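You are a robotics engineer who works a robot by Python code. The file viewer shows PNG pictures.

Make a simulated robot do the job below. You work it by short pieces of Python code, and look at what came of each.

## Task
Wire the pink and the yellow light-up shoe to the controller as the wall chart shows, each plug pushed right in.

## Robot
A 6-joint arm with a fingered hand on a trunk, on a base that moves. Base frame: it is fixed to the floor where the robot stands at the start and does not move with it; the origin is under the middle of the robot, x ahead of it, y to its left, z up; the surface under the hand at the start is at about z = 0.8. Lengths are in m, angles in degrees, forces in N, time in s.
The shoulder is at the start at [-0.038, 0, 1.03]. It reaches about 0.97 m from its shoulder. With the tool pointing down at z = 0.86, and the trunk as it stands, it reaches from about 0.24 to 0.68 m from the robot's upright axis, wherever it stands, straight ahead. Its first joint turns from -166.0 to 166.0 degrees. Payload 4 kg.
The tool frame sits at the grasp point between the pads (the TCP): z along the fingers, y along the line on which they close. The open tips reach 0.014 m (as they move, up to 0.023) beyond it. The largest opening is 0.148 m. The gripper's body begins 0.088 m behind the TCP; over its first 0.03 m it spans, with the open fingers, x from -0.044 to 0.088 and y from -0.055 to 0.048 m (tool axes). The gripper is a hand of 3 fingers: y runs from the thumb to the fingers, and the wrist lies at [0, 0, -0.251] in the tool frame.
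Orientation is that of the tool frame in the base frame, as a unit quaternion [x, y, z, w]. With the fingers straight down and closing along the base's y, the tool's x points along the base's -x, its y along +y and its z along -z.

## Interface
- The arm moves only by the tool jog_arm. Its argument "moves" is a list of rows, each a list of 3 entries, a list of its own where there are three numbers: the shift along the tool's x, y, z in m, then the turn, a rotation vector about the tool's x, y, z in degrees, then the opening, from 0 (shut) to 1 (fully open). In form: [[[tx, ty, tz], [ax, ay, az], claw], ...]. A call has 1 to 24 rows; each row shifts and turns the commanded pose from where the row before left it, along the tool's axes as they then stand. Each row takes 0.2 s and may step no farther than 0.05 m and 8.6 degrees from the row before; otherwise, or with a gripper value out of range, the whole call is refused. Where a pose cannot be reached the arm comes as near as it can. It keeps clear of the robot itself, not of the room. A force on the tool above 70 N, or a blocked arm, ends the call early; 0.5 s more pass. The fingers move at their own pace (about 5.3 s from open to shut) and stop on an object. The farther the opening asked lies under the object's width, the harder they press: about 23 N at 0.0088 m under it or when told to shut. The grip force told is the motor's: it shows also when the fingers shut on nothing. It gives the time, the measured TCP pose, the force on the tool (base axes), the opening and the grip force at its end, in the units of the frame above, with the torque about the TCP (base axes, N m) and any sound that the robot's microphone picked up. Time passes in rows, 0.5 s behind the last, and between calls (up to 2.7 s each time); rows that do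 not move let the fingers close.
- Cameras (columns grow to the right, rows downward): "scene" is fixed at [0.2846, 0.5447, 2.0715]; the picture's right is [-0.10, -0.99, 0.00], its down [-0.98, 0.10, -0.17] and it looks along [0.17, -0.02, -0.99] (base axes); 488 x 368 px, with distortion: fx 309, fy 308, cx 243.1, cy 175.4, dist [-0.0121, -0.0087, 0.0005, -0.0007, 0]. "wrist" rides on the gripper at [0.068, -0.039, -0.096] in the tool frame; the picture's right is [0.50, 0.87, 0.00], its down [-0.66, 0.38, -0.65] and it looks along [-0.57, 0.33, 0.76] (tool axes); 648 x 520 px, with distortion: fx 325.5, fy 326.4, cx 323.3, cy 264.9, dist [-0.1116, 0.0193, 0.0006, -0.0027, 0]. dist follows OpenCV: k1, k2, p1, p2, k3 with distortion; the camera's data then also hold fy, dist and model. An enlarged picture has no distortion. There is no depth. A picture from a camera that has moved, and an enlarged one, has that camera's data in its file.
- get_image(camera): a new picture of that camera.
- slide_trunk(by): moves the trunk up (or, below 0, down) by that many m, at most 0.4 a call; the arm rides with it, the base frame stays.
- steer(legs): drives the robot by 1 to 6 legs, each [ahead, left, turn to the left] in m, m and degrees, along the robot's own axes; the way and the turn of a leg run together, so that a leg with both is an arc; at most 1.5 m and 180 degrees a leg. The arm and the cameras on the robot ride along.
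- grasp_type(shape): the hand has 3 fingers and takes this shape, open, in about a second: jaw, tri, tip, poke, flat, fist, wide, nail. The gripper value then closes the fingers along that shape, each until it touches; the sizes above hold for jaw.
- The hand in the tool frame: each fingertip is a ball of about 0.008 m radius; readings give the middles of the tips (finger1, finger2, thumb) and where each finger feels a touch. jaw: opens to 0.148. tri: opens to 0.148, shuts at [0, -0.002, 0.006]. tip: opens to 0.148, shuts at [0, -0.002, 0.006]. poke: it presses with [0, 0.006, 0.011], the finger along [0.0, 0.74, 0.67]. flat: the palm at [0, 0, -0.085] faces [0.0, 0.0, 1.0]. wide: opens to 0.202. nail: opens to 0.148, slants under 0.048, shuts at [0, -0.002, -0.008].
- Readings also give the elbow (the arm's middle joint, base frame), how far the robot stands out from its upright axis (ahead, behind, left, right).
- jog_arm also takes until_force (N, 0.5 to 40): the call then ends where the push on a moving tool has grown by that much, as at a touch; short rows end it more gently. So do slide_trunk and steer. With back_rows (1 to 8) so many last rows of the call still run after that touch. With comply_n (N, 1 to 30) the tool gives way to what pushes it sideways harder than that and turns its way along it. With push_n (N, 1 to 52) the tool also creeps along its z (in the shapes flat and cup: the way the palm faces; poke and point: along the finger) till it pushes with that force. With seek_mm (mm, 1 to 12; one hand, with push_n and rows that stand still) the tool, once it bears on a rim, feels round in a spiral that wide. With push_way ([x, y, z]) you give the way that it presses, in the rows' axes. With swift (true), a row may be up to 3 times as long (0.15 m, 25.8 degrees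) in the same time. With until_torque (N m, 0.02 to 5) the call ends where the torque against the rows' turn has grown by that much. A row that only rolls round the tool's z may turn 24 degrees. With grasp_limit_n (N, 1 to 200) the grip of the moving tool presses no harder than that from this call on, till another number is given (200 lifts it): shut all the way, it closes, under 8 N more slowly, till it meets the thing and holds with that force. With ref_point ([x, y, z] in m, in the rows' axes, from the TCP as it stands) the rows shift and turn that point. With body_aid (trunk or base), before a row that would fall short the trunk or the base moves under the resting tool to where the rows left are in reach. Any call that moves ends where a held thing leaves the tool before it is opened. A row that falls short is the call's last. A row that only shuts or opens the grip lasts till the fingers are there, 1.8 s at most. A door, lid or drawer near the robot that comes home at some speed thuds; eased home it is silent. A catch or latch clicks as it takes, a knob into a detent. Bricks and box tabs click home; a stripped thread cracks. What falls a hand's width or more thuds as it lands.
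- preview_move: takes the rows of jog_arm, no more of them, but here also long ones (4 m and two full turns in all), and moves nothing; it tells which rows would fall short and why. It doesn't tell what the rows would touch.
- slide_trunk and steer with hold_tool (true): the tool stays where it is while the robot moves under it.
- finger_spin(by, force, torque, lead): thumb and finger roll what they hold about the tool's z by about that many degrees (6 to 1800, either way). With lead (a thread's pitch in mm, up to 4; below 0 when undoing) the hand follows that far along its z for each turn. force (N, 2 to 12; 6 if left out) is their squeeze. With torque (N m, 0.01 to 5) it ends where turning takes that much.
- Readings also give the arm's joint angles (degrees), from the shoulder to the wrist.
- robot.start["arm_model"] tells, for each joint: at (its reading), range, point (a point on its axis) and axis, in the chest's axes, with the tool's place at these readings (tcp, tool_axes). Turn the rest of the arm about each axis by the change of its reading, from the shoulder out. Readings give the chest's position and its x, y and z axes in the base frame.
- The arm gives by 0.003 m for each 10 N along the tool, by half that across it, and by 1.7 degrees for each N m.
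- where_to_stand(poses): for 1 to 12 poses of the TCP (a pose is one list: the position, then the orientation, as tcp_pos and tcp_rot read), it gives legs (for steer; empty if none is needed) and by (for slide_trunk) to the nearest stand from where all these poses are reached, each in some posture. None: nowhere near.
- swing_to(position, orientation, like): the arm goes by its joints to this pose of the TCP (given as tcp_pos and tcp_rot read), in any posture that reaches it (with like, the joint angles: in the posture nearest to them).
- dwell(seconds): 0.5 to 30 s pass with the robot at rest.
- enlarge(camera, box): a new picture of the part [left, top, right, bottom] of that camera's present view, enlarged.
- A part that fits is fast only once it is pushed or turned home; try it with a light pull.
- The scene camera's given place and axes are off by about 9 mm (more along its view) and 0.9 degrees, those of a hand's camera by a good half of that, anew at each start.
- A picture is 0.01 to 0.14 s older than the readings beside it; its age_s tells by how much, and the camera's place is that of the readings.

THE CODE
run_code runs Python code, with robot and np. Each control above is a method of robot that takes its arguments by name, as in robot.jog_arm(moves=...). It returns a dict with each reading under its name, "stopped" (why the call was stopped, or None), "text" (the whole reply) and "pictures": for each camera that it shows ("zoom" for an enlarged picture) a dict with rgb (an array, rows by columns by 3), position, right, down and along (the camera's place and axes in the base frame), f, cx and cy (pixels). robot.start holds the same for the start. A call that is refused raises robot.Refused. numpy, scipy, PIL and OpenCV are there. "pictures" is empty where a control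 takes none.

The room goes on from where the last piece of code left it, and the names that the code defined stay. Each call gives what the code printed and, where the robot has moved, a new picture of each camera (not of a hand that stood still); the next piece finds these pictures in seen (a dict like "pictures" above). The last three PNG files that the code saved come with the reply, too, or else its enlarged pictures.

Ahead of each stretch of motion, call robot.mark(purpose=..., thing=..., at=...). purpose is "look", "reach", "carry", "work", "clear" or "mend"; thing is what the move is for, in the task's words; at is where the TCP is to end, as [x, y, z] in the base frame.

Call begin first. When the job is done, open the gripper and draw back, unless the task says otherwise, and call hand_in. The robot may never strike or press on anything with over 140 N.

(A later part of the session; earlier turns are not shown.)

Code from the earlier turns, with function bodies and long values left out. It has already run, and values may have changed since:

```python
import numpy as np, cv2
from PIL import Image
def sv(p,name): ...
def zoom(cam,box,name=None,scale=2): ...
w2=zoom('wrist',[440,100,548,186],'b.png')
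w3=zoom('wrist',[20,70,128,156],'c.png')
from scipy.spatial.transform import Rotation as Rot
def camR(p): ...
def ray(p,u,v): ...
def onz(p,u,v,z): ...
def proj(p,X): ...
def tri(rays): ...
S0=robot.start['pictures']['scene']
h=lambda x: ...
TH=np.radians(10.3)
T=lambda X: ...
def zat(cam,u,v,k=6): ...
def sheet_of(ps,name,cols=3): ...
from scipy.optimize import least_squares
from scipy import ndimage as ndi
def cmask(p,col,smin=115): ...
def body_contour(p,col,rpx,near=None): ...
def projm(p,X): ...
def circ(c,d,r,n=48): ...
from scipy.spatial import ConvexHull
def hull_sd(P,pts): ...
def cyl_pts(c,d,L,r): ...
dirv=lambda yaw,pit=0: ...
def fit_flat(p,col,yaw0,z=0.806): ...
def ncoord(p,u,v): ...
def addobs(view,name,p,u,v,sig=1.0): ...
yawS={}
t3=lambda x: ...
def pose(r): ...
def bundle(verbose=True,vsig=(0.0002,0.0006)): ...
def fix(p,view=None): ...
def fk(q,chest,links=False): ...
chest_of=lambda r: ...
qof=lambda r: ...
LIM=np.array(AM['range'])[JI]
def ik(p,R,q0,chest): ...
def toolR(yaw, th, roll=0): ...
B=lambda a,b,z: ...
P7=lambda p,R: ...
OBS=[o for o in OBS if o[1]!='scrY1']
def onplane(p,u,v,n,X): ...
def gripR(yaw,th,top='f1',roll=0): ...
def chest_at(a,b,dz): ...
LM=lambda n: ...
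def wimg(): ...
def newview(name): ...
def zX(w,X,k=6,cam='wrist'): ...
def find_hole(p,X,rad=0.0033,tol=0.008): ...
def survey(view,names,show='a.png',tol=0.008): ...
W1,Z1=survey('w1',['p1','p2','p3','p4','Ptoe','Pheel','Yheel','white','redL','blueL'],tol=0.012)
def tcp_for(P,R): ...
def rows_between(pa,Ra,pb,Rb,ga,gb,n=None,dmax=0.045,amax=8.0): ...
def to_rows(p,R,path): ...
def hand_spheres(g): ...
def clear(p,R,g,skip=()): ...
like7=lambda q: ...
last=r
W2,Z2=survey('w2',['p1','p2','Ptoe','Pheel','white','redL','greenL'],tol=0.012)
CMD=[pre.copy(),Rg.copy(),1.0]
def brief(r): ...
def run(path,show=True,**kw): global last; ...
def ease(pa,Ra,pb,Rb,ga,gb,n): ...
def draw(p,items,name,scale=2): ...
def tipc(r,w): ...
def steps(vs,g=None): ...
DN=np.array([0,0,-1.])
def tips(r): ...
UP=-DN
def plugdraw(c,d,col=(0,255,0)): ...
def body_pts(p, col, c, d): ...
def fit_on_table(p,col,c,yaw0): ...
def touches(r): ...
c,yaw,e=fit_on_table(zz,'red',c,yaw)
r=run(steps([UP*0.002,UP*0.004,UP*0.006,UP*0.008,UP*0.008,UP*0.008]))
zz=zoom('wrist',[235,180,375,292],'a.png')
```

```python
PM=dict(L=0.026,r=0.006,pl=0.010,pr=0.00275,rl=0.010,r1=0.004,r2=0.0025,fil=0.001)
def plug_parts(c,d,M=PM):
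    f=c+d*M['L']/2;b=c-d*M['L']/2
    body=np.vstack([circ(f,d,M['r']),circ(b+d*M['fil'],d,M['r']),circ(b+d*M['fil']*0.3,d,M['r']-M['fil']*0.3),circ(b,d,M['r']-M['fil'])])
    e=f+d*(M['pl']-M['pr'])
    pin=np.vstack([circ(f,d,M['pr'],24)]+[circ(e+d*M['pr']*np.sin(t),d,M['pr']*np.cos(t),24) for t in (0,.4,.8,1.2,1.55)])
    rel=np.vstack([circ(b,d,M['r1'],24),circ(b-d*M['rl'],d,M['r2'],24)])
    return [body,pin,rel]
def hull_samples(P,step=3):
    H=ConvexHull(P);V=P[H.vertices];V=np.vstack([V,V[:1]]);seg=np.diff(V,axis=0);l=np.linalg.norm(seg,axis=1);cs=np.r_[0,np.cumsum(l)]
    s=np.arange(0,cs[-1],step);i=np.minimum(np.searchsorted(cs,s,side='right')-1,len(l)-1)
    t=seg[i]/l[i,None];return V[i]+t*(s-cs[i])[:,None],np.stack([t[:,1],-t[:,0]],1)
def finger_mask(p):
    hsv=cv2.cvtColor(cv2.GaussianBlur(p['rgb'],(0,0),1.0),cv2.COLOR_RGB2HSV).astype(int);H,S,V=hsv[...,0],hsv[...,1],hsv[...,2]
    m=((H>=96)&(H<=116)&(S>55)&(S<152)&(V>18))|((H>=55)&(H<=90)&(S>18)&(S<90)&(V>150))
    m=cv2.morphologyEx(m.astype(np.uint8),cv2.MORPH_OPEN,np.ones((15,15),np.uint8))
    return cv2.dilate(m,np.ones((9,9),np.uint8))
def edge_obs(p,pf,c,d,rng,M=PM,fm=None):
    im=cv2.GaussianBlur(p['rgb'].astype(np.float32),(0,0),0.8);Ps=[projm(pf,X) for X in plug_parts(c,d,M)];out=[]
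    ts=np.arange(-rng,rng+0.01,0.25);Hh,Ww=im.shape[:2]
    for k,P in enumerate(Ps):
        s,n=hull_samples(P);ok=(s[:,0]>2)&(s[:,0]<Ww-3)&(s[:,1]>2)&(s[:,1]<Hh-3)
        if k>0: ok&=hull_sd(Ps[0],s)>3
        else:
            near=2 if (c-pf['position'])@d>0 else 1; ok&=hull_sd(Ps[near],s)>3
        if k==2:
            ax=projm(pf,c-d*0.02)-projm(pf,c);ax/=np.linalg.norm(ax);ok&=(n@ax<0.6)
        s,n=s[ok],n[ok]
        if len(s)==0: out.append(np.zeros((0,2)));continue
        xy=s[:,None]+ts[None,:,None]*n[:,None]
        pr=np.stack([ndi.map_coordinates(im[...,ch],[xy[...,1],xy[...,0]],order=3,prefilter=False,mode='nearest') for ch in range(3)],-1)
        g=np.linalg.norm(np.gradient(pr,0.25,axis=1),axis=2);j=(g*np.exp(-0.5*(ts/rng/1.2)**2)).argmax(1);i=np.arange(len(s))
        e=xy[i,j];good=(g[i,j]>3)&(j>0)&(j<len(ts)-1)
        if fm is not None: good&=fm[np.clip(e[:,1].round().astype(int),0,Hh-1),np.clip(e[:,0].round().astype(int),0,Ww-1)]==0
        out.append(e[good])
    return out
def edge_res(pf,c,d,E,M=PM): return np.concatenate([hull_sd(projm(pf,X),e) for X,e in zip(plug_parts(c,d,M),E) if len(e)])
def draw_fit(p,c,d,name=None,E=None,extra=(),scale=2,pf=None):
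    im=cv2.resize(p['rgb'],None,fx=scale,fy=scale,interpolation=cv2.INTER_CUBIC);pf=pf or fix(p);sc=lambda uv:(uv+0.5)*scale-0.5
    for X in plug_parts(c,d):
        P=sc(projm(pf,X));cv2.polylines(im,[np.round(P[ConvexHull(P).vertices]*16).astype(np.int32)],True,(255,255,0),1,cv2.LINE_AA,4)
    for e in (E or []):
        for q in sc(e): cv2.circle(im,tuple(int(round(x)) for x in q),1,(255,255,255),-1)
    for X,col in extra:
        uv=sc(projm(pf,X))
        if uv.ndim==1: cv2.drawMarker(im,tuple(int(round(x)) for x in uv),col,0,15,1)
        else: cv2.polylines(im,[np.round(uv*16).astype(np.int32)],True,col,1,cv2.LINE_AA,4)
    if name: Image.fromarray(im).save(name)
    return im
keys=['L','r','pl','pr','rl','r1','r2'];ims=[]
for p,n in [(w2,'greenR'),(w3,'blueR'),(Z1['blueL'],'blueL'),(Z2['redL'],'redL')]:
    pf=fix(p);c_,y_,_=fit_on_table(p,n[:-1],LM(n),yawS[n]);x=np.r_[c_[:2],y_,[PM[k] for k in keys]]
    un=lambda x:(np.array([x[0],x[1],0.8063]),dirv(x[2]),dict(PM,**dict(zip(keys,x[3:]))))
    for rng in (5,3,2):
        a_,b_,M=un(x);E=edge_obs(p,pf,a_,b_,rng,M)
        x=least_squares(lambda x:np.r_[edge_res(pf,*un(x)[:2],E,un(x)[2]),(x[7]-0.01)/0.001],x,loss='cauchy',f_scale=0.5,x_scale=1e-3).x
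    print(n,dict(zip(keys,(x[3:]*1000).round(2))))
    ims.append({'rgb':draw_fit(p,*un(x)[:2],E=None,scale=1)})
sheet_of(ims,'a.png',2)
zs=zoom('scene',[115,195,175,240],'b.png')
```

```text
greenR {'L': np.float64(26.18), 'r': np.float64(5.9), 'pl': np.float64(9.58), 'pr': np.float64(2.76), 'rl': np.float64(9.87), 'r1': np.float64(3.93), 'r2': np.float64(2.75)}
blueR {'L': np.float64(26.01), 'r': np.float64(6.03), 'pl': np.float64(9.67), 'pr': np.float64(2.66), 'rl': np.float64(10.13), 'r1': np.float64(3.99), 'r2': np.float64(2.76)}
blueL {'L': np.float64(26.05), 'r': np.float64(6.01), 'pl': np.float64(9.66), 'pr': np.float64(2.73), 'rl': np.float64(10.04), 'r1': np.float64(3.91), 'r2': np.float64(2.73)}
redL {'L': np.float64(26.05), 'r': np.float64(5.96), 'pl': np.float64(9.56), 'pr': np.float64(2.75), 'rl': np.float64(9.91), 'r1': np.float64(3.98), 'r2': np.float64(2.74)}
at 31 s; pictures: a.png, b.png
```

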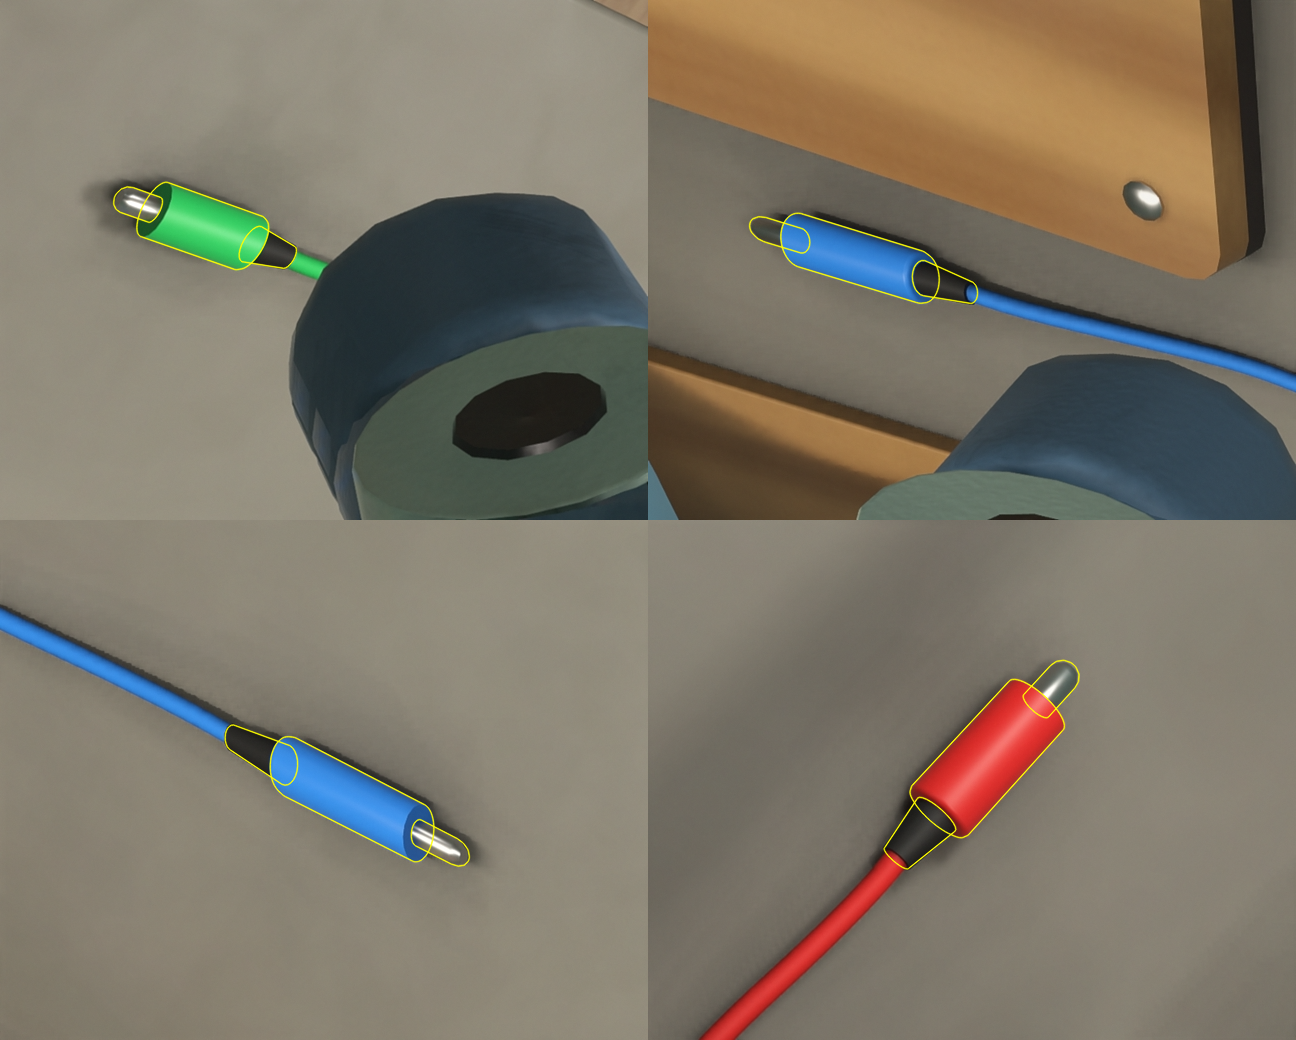

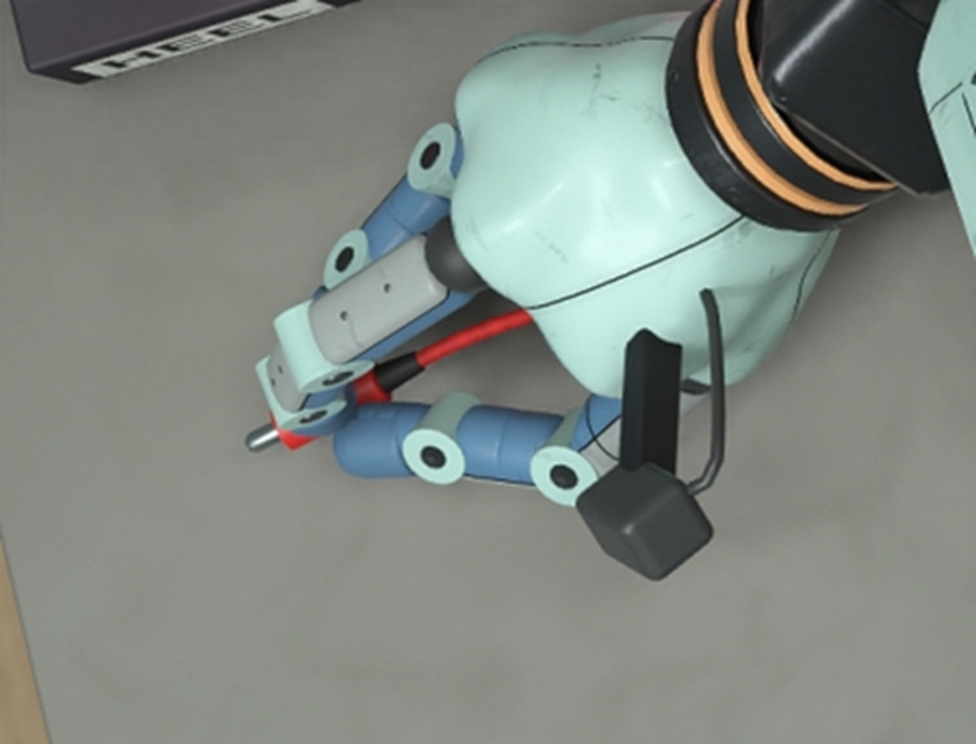

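```python
PM.update(L=0.026,r=0.00598,pl=0.0096,pr=0.00273,rl=0.010,r1=0.00396,r2=0.00274)
def fit_plug(c0,d0,use_scene=True,name='a.png',extra=(),coarse=True,flat=False):
    w=wimg();zw=zat('wrist',*proj(fix(w),c0),k=4.6);pfw=fix(zw);fm=finger_mask(zw)
    zs=zat('scene',*proj(fix(S0),c0),k=10);pfs=fix(zs);fms=finger_mask(zs)
    x0=np.r_[c0,np.arctan2(d0[1],d0[0]),np.arcsin(d0[2]),0,0]
    sig=np.array([.003,.003,.0002 if flat else .003,.2,.003 if flat else .2,.0007,.0007])
    def solve(x,rngs,scene):
        for rng in rngs:
            Ew=edge_obs(zw,pfw,x[:3],dirv(*x[3:5]),rng,PM,fm)
            Es=edge_obs(zs,pfs,x[:3]+[x[5],x[6],0],dirv(*x[3:5]),min(rng,4),PM,fms) if scene else []
            def f(x):
                o=[edge_res(pfw,x[:3],dirv(*x[3:5]),Ew),(x-x0)/sig*0.7]
                if scene and sum(len(e) for e in Es): o+=[0.5*edge_res(pfs,x[:3]+[x[5],x[6],0],dirv(*x[3:5]),Es),np.repeat(x[5:7]/0.0014,8)]
                return np.concatenate(o)
            S=least_squares(f,x,loss='cauchy',f_scale=max(0.5,rng/6),x_scale=[1e-3]*3+[.03,.03,1e-3,1e-3],max_nfev=25);x=S.x
        e=edge_res(pfw,x[:3],dirv(*x[3:5]),Ew);return x,int((np.abs(e)<0.7).sum()),Ew,Es
    st=[x0]
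    if coarse:
        for a,b in [(1,0),(-1,0),(0,1),(0,-1)]:
            v=(pfw['right']*a+pfw['down']*b)*0.002
            if flat: l=c0-pfw['position'];v=v-l*v[2]/l[2]
            st.append(x0+np.r_[v,0,0,0,0])
    res=[]
    for s in st:
        try: res.append(solve(s,(14,8,4,2),False))
        except Exception as ex: pass
    x,n,Ew,Es=max(res,key=lambda t:t[1]);tip=lambda x:T(x[:3]+dirv(*x[3:5])*0.023)
    print('wrist: c',T(x[:3]),'yaw %.1f pitch %.1f'%(np.degrees(x[3]-TH),np.degrees(x[4])),'tip',tip(x),'inl',n)
    if use_scene:
        x,n,Ew,Es=solve(x,(4,3,2),True)
        print('both : c',T(x[:3]),'yaw %.1f pitch %.1f'%(np.degrees(x[3]-TH),np.degrees(x[4])),'tip',tip(x),'inl',n,'scene shift',T([x[5],x[6],0])[:2])
    c,d=x[:3],dirv(*x[3:5])
    if name:
        a=draw_fit(zw,c,d,extra=extra,scale=1.5);b=draw_fit(zs,c,d,extra=extra,scale=780/zs['rgb'].shape[0])
        Image.fromarray(np.hstack([a,b[:780]])).save(name)
    return c,d
cH,dH=fit_plug(c+B(0.0025,0.002,0.035),dirv(yaw))
```

```text
wrist: c [0.5311 0.8646 0.8403] yaw 100.1 pitch -0.2 tip [0.5271 0.8872 0.8402] inl 132
both : c [0.5311 0.8646 0.8402] yaw 100.1 pitch -0.3 tip [0.5271 0.8873 0.8401] inl 141 scene shift [0.0004 0.0001]
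at 31 s; pictures: a.png
```

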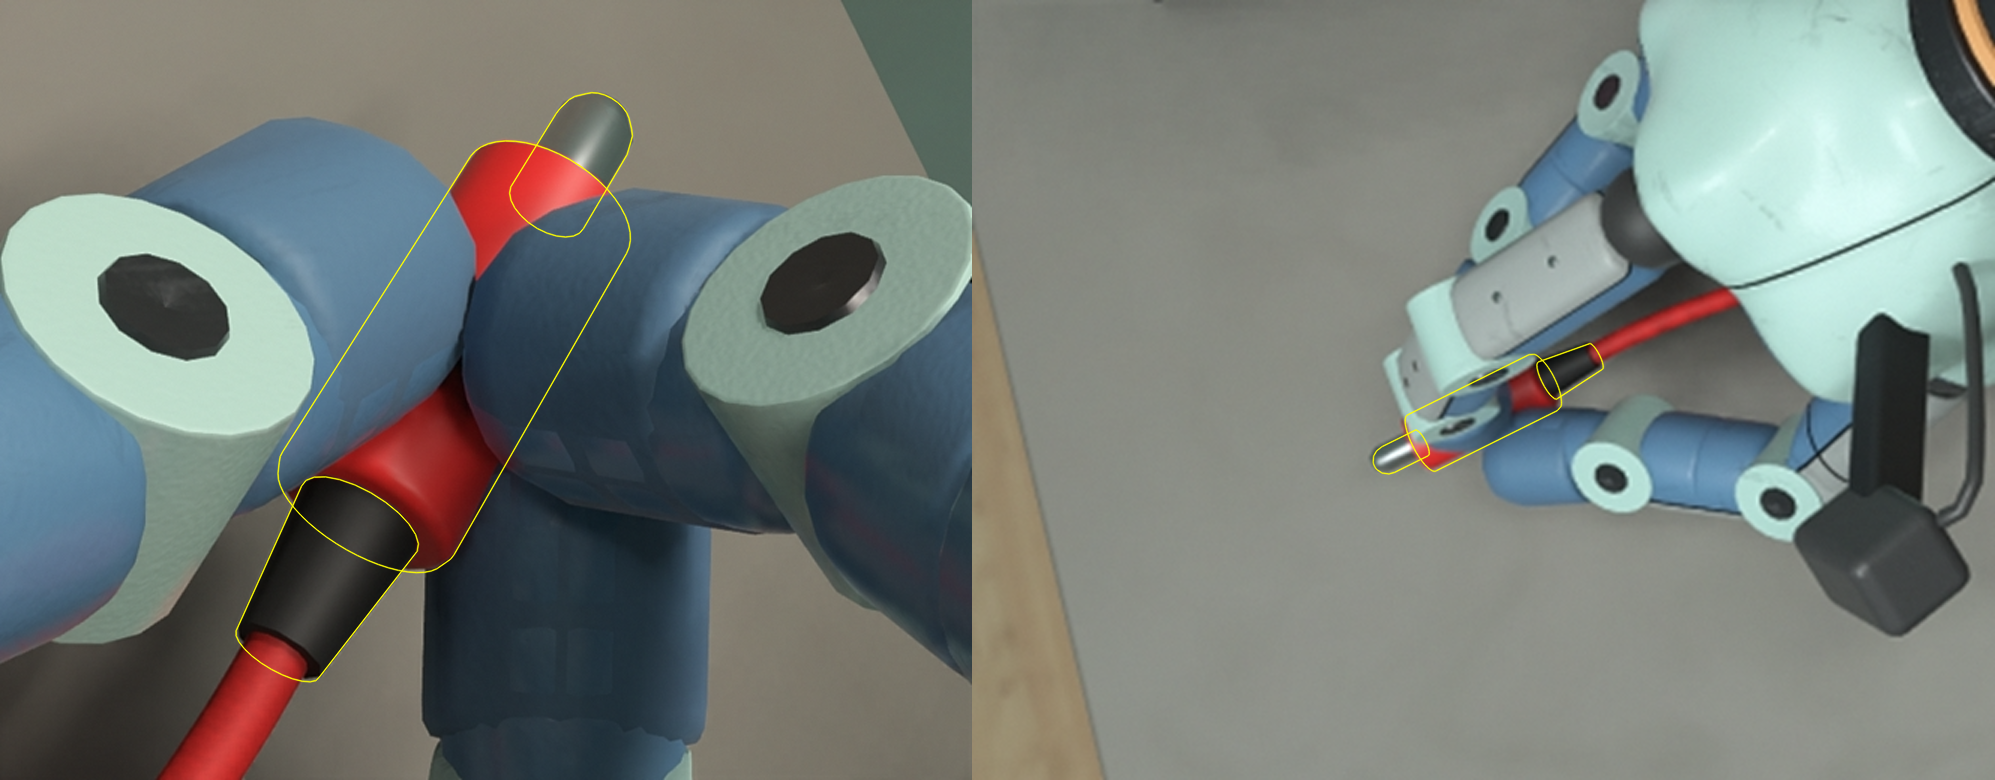

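```python
def hand_spheres(g):
    r=0.008+0.074*g;S=[];k=g
    for i,a in enumerate((30,150,-90)):
        e=dirv(np.radians(a))
        for rr,z,rad,nm in [(r,0.006,0.008,'tip'),(0.028+k*0.05,-0.012-0.005*k,0.0095,'dip'),(0.047+k*0.02,-0.042-0.006*k,0.011,'pip'),(0.037,-0.088,0.014,'mcp')]:
            S.append((e*rr+[0,0,z],rad,nm+str(i)))
    for a in range(0,360,30): S.append((dirv(np.radians(a))*0.033+[0,0,-0.102],0.016,'palm'))
    S+=[(np.array([0,0,-0.135]),0.046,'body'),(np.array([0,0,-0.18]),0.045,'flange'),(np.array([0,0,-0.251]),0.068,'wrist'),(np.array([0.073,-0.042,-0.103]),0.02,'cam')]
    return S
YS=TH+np.radians(0.2);AX=dirv(YS);LAT=dirv(YS+np.pi/2)
def hold_from(c,d):
    p,R=pose(last);HOLD[:]=[R.T@(c-p),R.T@d]
HOLD=[None,None]
def held_now():
    p,R=pose(last);return p+R@HOLD[0],R@HOLD[1]
def level_R(R,yaw_t=None):
    d=R@HOLD[1];y=np.arctan2(d[1],d[0]);yaw_t=YS if yaw_t is None else yaw_t
    return Rot.from_rotvec(dirv(yaw_t+np.pi/2)*np.arcsin(d[2])).as_matrix()@Rot.from_euler('z',yaw_t-y).as_matrix()@R
def bez(P,t):
    P=[np.asarray(x,float) for x in P]
    while len(P)>1:P=[a+(b-a)*t for a,b in zip(P,P[1:])]
    return P[0]
sm=lambda t:(lambda t:t*t*(3-2*t))(np.clip(t,0,1))
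def curve(ctrl,Ra,Rb,ref,n,g,rspan=(0,1),g2=None):
    # ctrl: Bezier control points of the tool point ref; the turn runs along with the way
    rv=Rot.from_matrix(Ra.T@Rb).as_rotvec();out=[]
    for i in range(n):
        t=(i+1)/n;R=Ra@Rot.from_rotvec(rv*sm((t-rspan[0])/(rspan[1]-rspan[0]))).as_matrix()
        out.append((bez(ctrl,sm(t))-R@ref,R,g if g2 is None else g+(g2-g)*min(1,2*t)))
    return out
def check(path,skip=(),every=4,chest=None,q0=None):
    q=qof(last) if q0 is None else q0;ch=chest or chest_of(last);Q=[q];em=0;p,R=CMD[0],CMD[1];ms=0;ma=0
    for k,(pn,Rn,g) in enumerate(path):
        q,e=ik(pn,Rn,q,ch);Q.append(q);em=max(em,e)
        if k or q0 is None: ms=max(ms,np.linalg.norm(pn-p));ma=max(ma,np.degrees(Rot.from_matrix(R.T@Rn).magnitude()))
        p,R=pn,Rn
    Q=np.array(Q);cl=[clear(*x,skip=skip) for x in path]
    print('rows',len(path),'step %.3f %.1f'%(ms,ma),'ikerr %.1f'%em,'margin',np.minimum(Q-LIM[:,0],LIM[:,1]-Q).min(0).round(0),'min|J5| %.0f'%np.abs(Q[:,4]).min(),'max dq %.0f'%np.abs(np.diff(Q,axis=0)).max(),'end',Q[-1].round(0),'clear',min(cl),'at row',cl.index(min(cl)))
    return Q
hold_from(cH,dH)
Rb=level_R(CMD[1]);S=LM('Ptoe');c0_=CMD[0]+CMD[1]@HOLD[0];c1=S-AX*(0.023+0.012)
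path=curve([c0_,c0_+B(0,-0.04,0.03),c1+B(-0.05,0,0.012),c1],CMD[1],Rb,HOLD[0],22,0.0)
check(path);
r=run(path);print(tips(r),touches(r))
def sockdraw(S): return [(circ(S,AX,0.0032),(0,255,0))]
cH,dH=fit_plug(*held_now(),extra=sockdraw(S));print('socket',T(S))
```

```text
rows 22 step 0.013 6.8 ikerr 0.0 margin [135.  73.  20.  52.  50.  61.] min|J5| 42 max dq 11 end [-29.  30. 119.  39. -45.  44.] clear (0.0243, 'tip0', 'Ptoe') at row 21
clock: 35.4
tcp_pos: [0.4537, 0.8141, 0.8639]
tcp_rot: [0.821, 0.272, 0.497, 0.069]
force: [0.6, 0.2, -0.1]
wrist_torque: [0.01, 0.02, 0.03]
grip_width: 0.0043
finger_force: 3.0
fingertips: [[0.0038, 0.0021, 0.0042], [-0.0099, 0.0083, 0.0068], [0.0, -0.0116, 0.0065]]
touch: [-, [-0.0083, 0.0022, 0.0086], [-0.0038, -0.0083, 0.0068]]
joint angles: [-28.3, 30.0, 0.0, 119.0, 38.3, -44.6, 43.9]
joints allow a turn about the tool's z of: [130.0, -210.0]
stopped: None | T [0.592  0.7199 0.8639] err mm [-0.6 -1.8 -0.5] deg [-0.24  0.01  0.1 ] F [ 0.6  0.1 -0.1]
[[0.5978 0.7197 0.8656]
 [0.5953 0.708  0.856 ]
 [0.595  0.7303 0.8562]] [None, array([0.5962, 0.7142, 0.854 ]), array([0.5943, 0.7256, 0.8544])]
wrist: c [0.6005 0.7198 0.8531] yaw 0.8 pitch -0.4 tip [0.6235 0.7201 0.853 ] inl 132
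both : c [0.6006 0.7198 0.8531] yaw 0.8 pitch -0.3 tip [0.6236 0.7201 0.8529] inl 131 scene shift [0.0007 0.0006]
socket [0.6351 0.7217 0.8545]
at 36 s; pictures: scene, wrist, a.png
```

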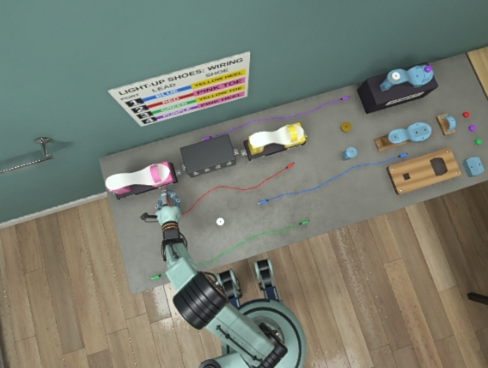

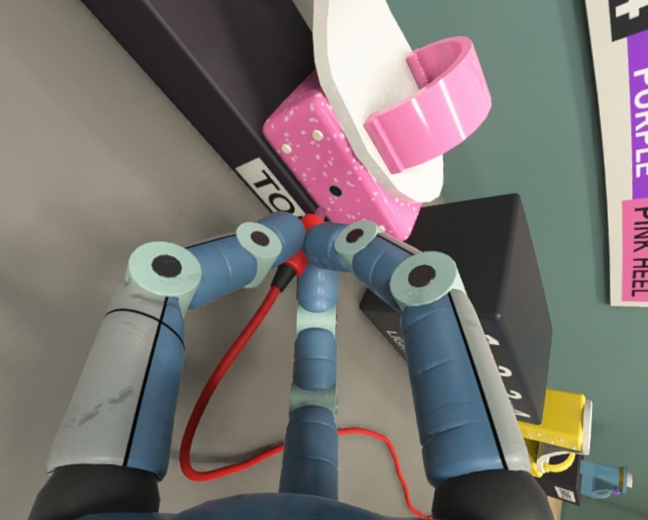

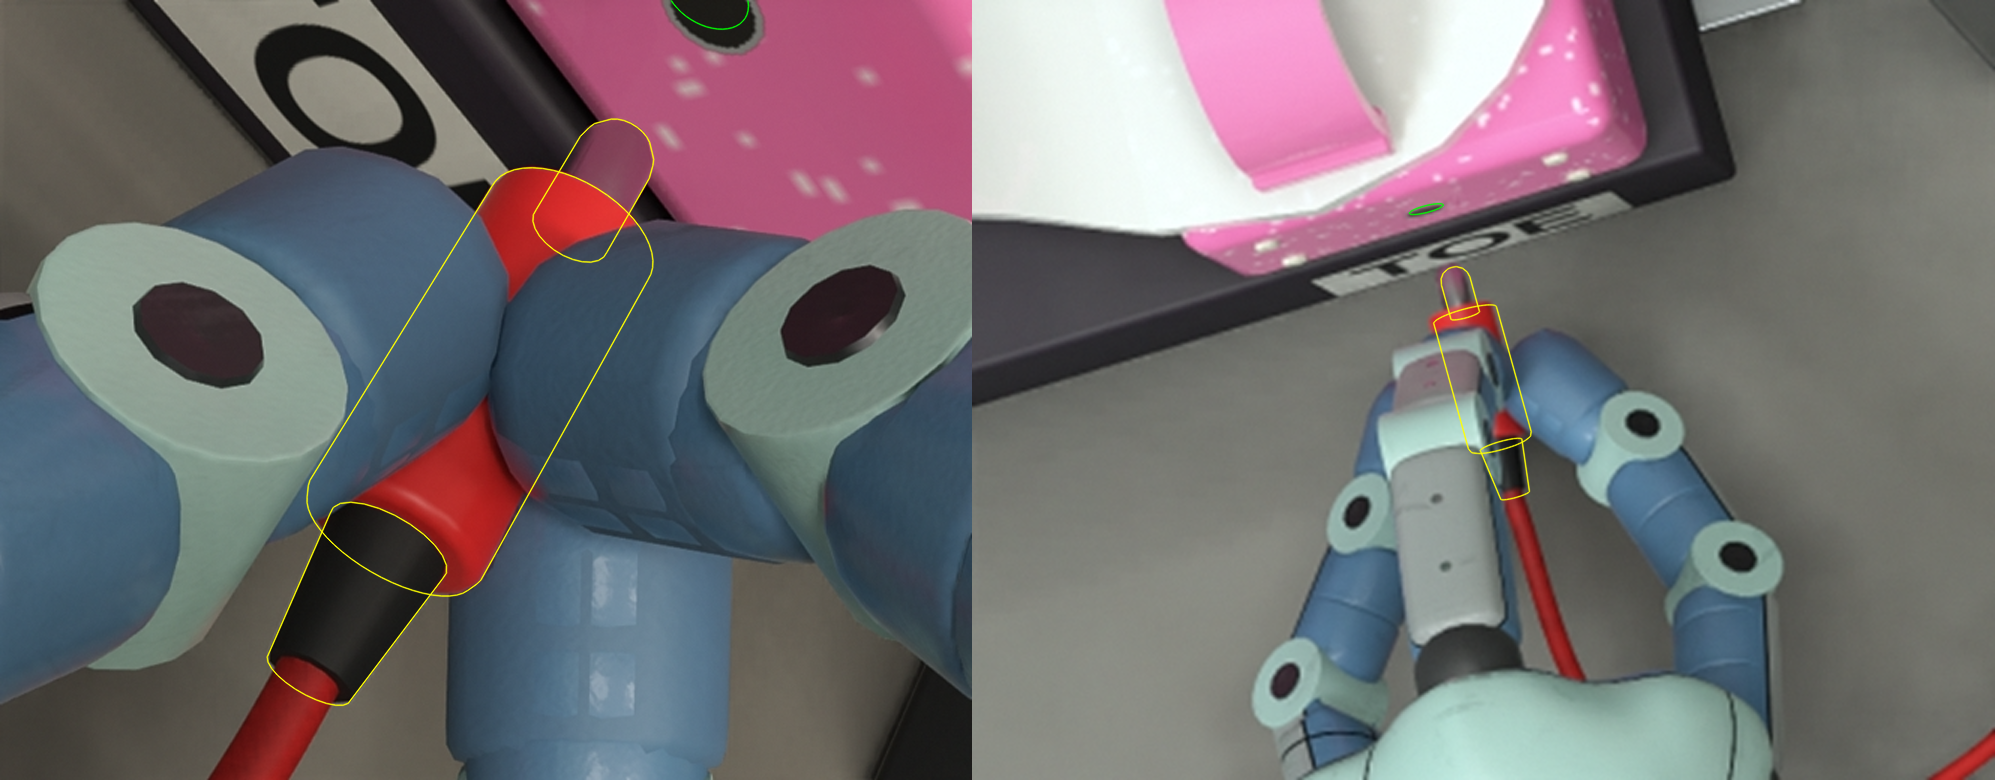

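```python
def sray(n):
    o=[o for o in OBS if o[0]=='S' and o[1]==n][0];sf=fix(S0);d=camR(sf)@np.r_[o[2],1];return sf['position'],d/np.linalg.norm(d)
def scene_shift(c,d):
    zs=zat('scene',*proj(fix(S0),c),k=10);pfs=fix(zs);fms=finger_mask(zs);x=np.zeros(2)
    for rng in (4,3,2):
        Es=edge_obs(zs,pfs,c+[x[0],x[1],0],d,rng,PM,fms)
        x=least_squares(lambda x:edge_res(pfs,c+[x[0],x[1],0],d,Es),x,loss='cauchy',f_scale=0.5,x_scale=1e-3).x
    return np.r_[x,0]
VN=[4]
def aim(n,c,d):
    v='w%d'%VN[0];VN[0]+=1
    w,Z=survey(v,[n],show=None,tol=0.004);p=Z[n];b=find_hole(p,LM(n),tol=0.004)
    o,dr=ray(fix(p),*b[0]);sh=scene_shift(c,d);so,sd=sray(n)
    S1=o+dr*((LM(n)-o)@dr);S2,e=tri([(o,dr),(so-sh,sd)]);S2=o+dr*((S2-o)@dr)
    tip=c+d*0.023
    print('scene shift',T(sh)*1000,'| socket-tip mm: by map',(T(S1-tip)*1000).round(1),' by both rays',(T(S2-tip)*1000).round(1),e)
    return (S1+2*S2)/3
Sx=aim('Ptoe',cH,dH);hold_from(cH,dH)
```

```text
Ptoe off mm 1.3 axes [0.0022 0.0034]
scene shift [0.9166 0.6645 0.    ] | socket-tip mm: by map [11.   0.4  1.7]  by both rays [10.5  0.7  2.2] [0.0, 0.0]
at 36 s; pictures: 100_zoom.png, 101_zoom.png
```

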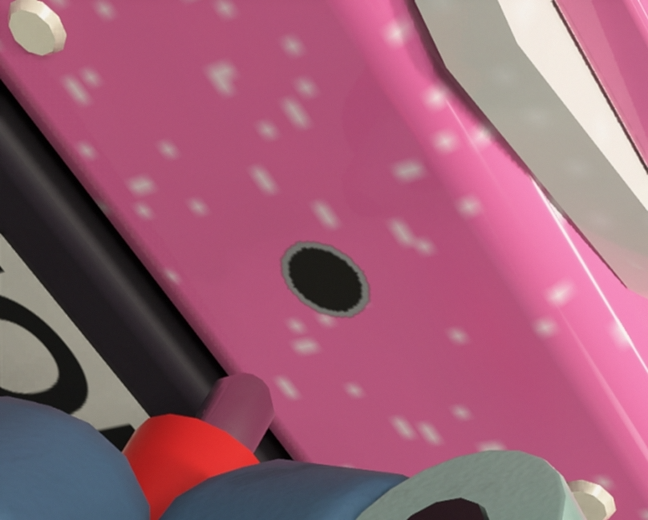

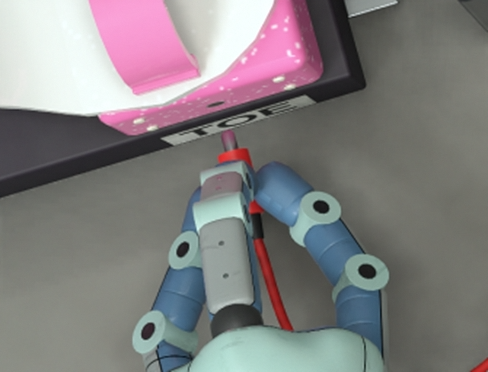

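```python
robot.mark(purpose='work',thing='red plug into the pink toe socket',at=[float(x) for x in CMD[0]+AX*0.021])
v=Sx-(cH+dH*0.023);fw=v@AX;lat=v-AX*fw
r=run(steps([lat*0.5+AX*(fw-0.0015)*0.3,lat*0.5+AX*(fw-0.0015)*0.4,AX*(fw-0.0015)*0.3]),show=False)
cH,dH=fit_plug(*held_now(),extra=sockdraw(Sx));Sx=aim('Ptoe',cH,dH);hold_from(cH,dH)
```

```text
stopped: None | T [0.6024 0.7224 0.8655] err mm [ 0.7  0.2 -0.9] deg [-0.21 -0.09  0.11] F [-0.6 -0.3  0.4]
wrist: c [0.6103 0.7214 0.855 ] yaw 1.0 pitch -0.2 tip [0.6333 0.7218 0.8549] inl 138
both : c [0.6103 0.7214 0.8549] yaw 1.0 pitch -0.1 tip [0.6333 0.7218 0.8549] inl 138 scene shift [0.0004 0.0005]
Ptoe not found
Traceback (most recent call last):
  File "code33", line 5, in <module>
    cH,dH=fit_plug(*held_now(),extra=sockdraw(Sx));Sx=aim('Ptoe',cH,dH);hold_from(cH,dH)
                                                      ~~~^^^^^^^^^^^^^^
  File "code32", line 14, in aim
    o,dr=ray(fix(p),*b[0]);sh=scene_shift(c,d);so,sd=sray(n)
                     ~^^^
TypeError: 'NoneType' object is not subscriptable
at 36 s; pictures: scene, wrist, a.png
```

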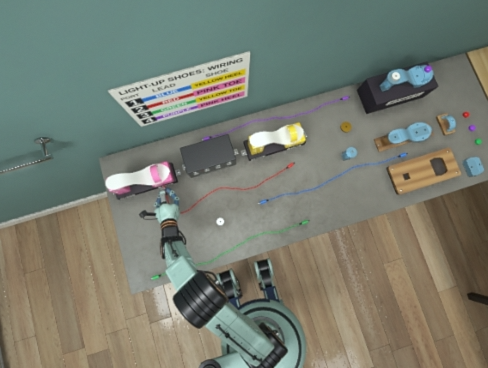

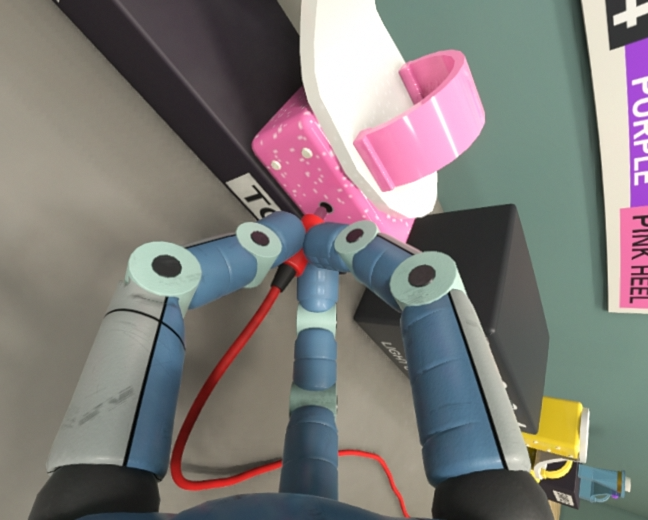

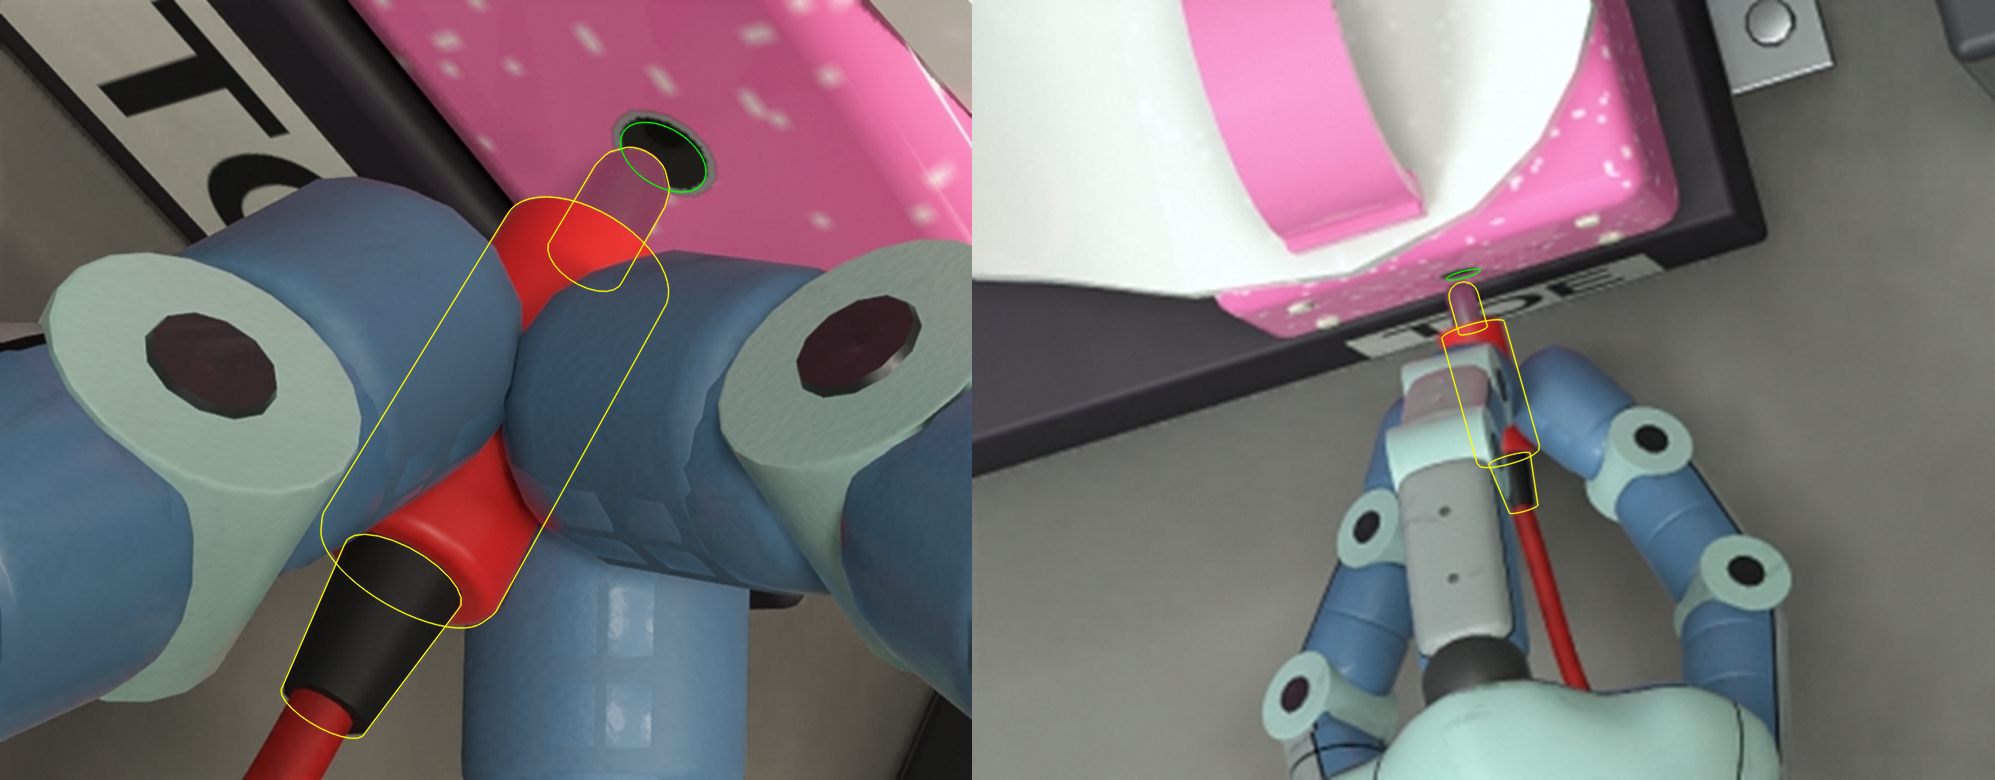

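```python
hold_from(cH,dH)
v=Sx-(cH+dH*0.023);fw=v@AX;lat=v-AX*fw;print(T(v))
r=run(steps([lat*0.8+AX*0.0005]+[AX*0.001]*11+[AX*0]*2),until_force=6);print(tips(r),touches(r))
cH,dH=fit_plug(*held_now(),extra=sockdraw(Sx));print('gap mm',(Sx-cH-dH*0.013)@AX*1000)
```

```text
[ 0.0009 -0.0011  0.0001]
clock: 39.4
tcp_pos: [0.4756, 0.8171, 0.8645]
tcp_rot: [0.821, 0.272, 0.498, 0.069]
force: [-0.2, -1.3, 0.7]
mean force: [-0.07, -0.38, 0.18]
wrist_torque: [0.03, -0.01, -0.02]
grip_width: 0.0
finger_force: 4.9
fingertips: [[0.0048, 0.0021, 0.0065], [-0.0084, 0.0038, 0.0077], [0.0004, -0.0084, 0.0063]]
joint angles: [-27.0, 31.1, 0.0, 115.3, 38.3, -42.2, 42.3]
joints allow a turn about the tool's z of: [130.0, -210.0]
stopped: None | T [0.614  0.7189 0.8645] err mm [ 0.9 -2.6 -2. ] deg [-0.21 -0.09  0.11] F [-0.4 -1.2  0.7]
[[0.6223 0.7192 0.8658]
 [0.6178 0.7118 0.8556]
 [0.6178 0.7266 0.8585]] []
wrist: c [0.6272 0.7122 0.845 ] yaw 10.1 pitch 16.2 tip [0.649  0.7161 0.8514] inl 35
both : c [0.627  0.7124 0.8452] yaw 10.2 pitch 16.1 tip [0.6487 0.7163 0.8516] inl 35 scene shift [0.     0.0001]
gap mm -5.027725099078862
at 39 s; pictures: scene, wrist, a.png
```

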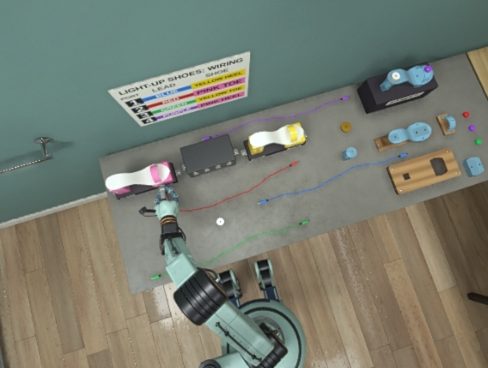

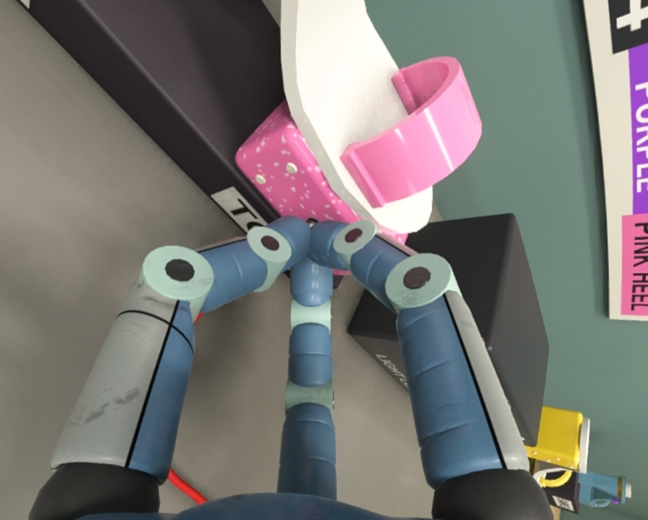

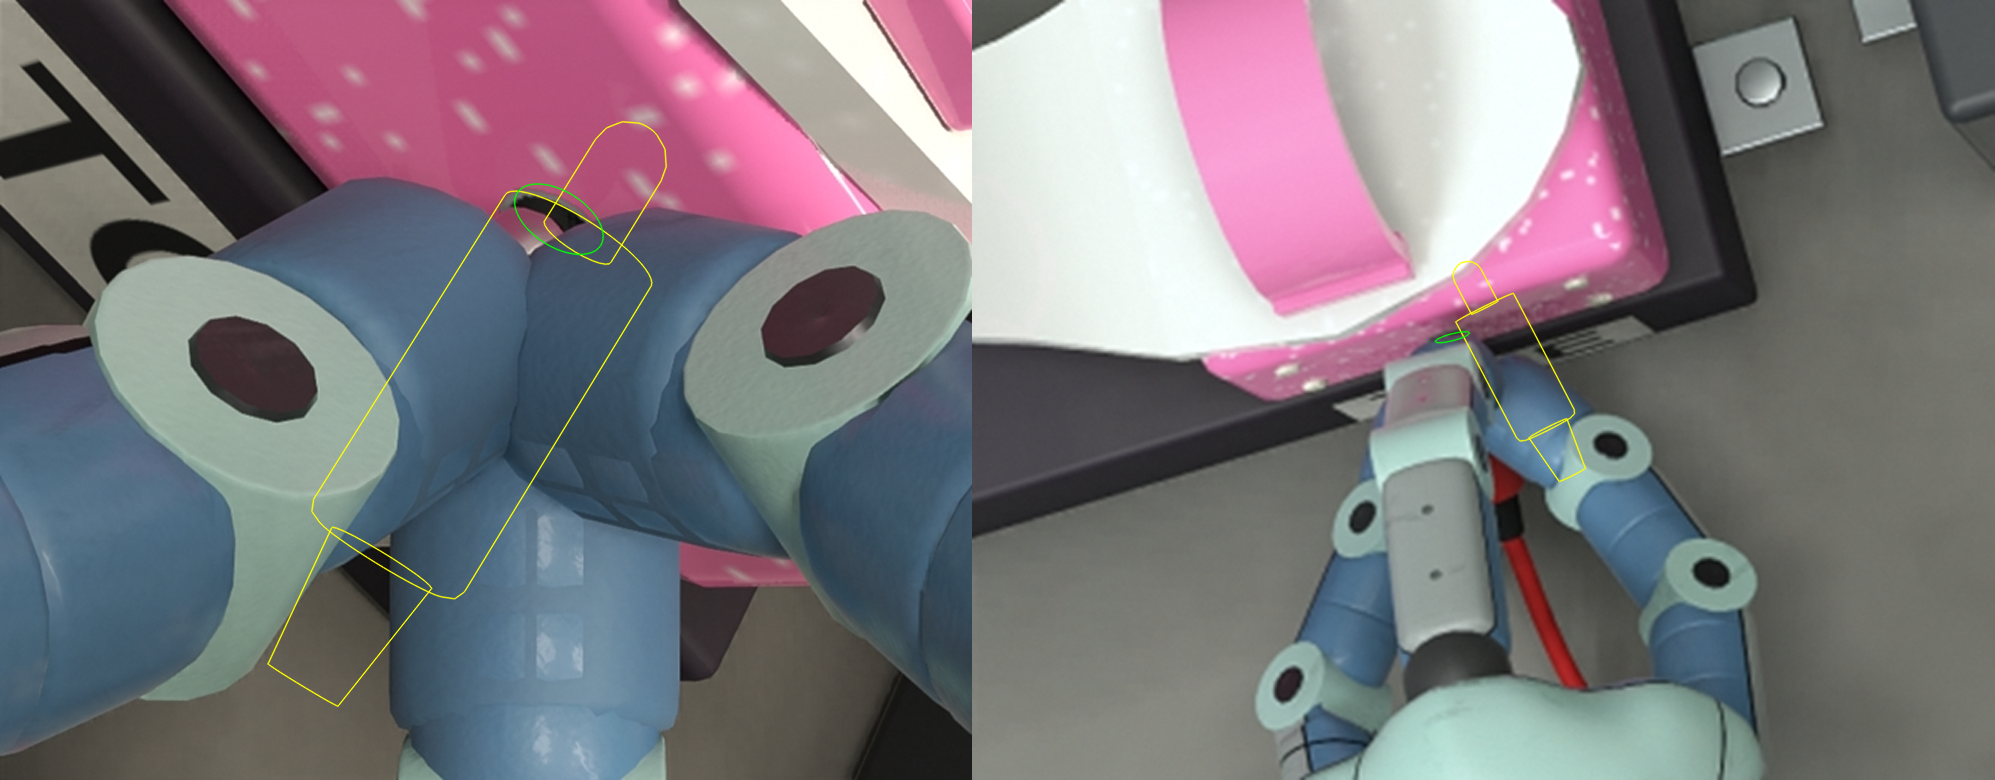

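```python
zz=zoom('wrist',[150,170,380,354],'a.png')
zs=zoom('scene',[145,175,215,228],'b.png')
z_=zoom('wrist',[285,200,339,243],'c.png')
```

```text
at 39 s; pictures: a.png, b.png, c.png
```

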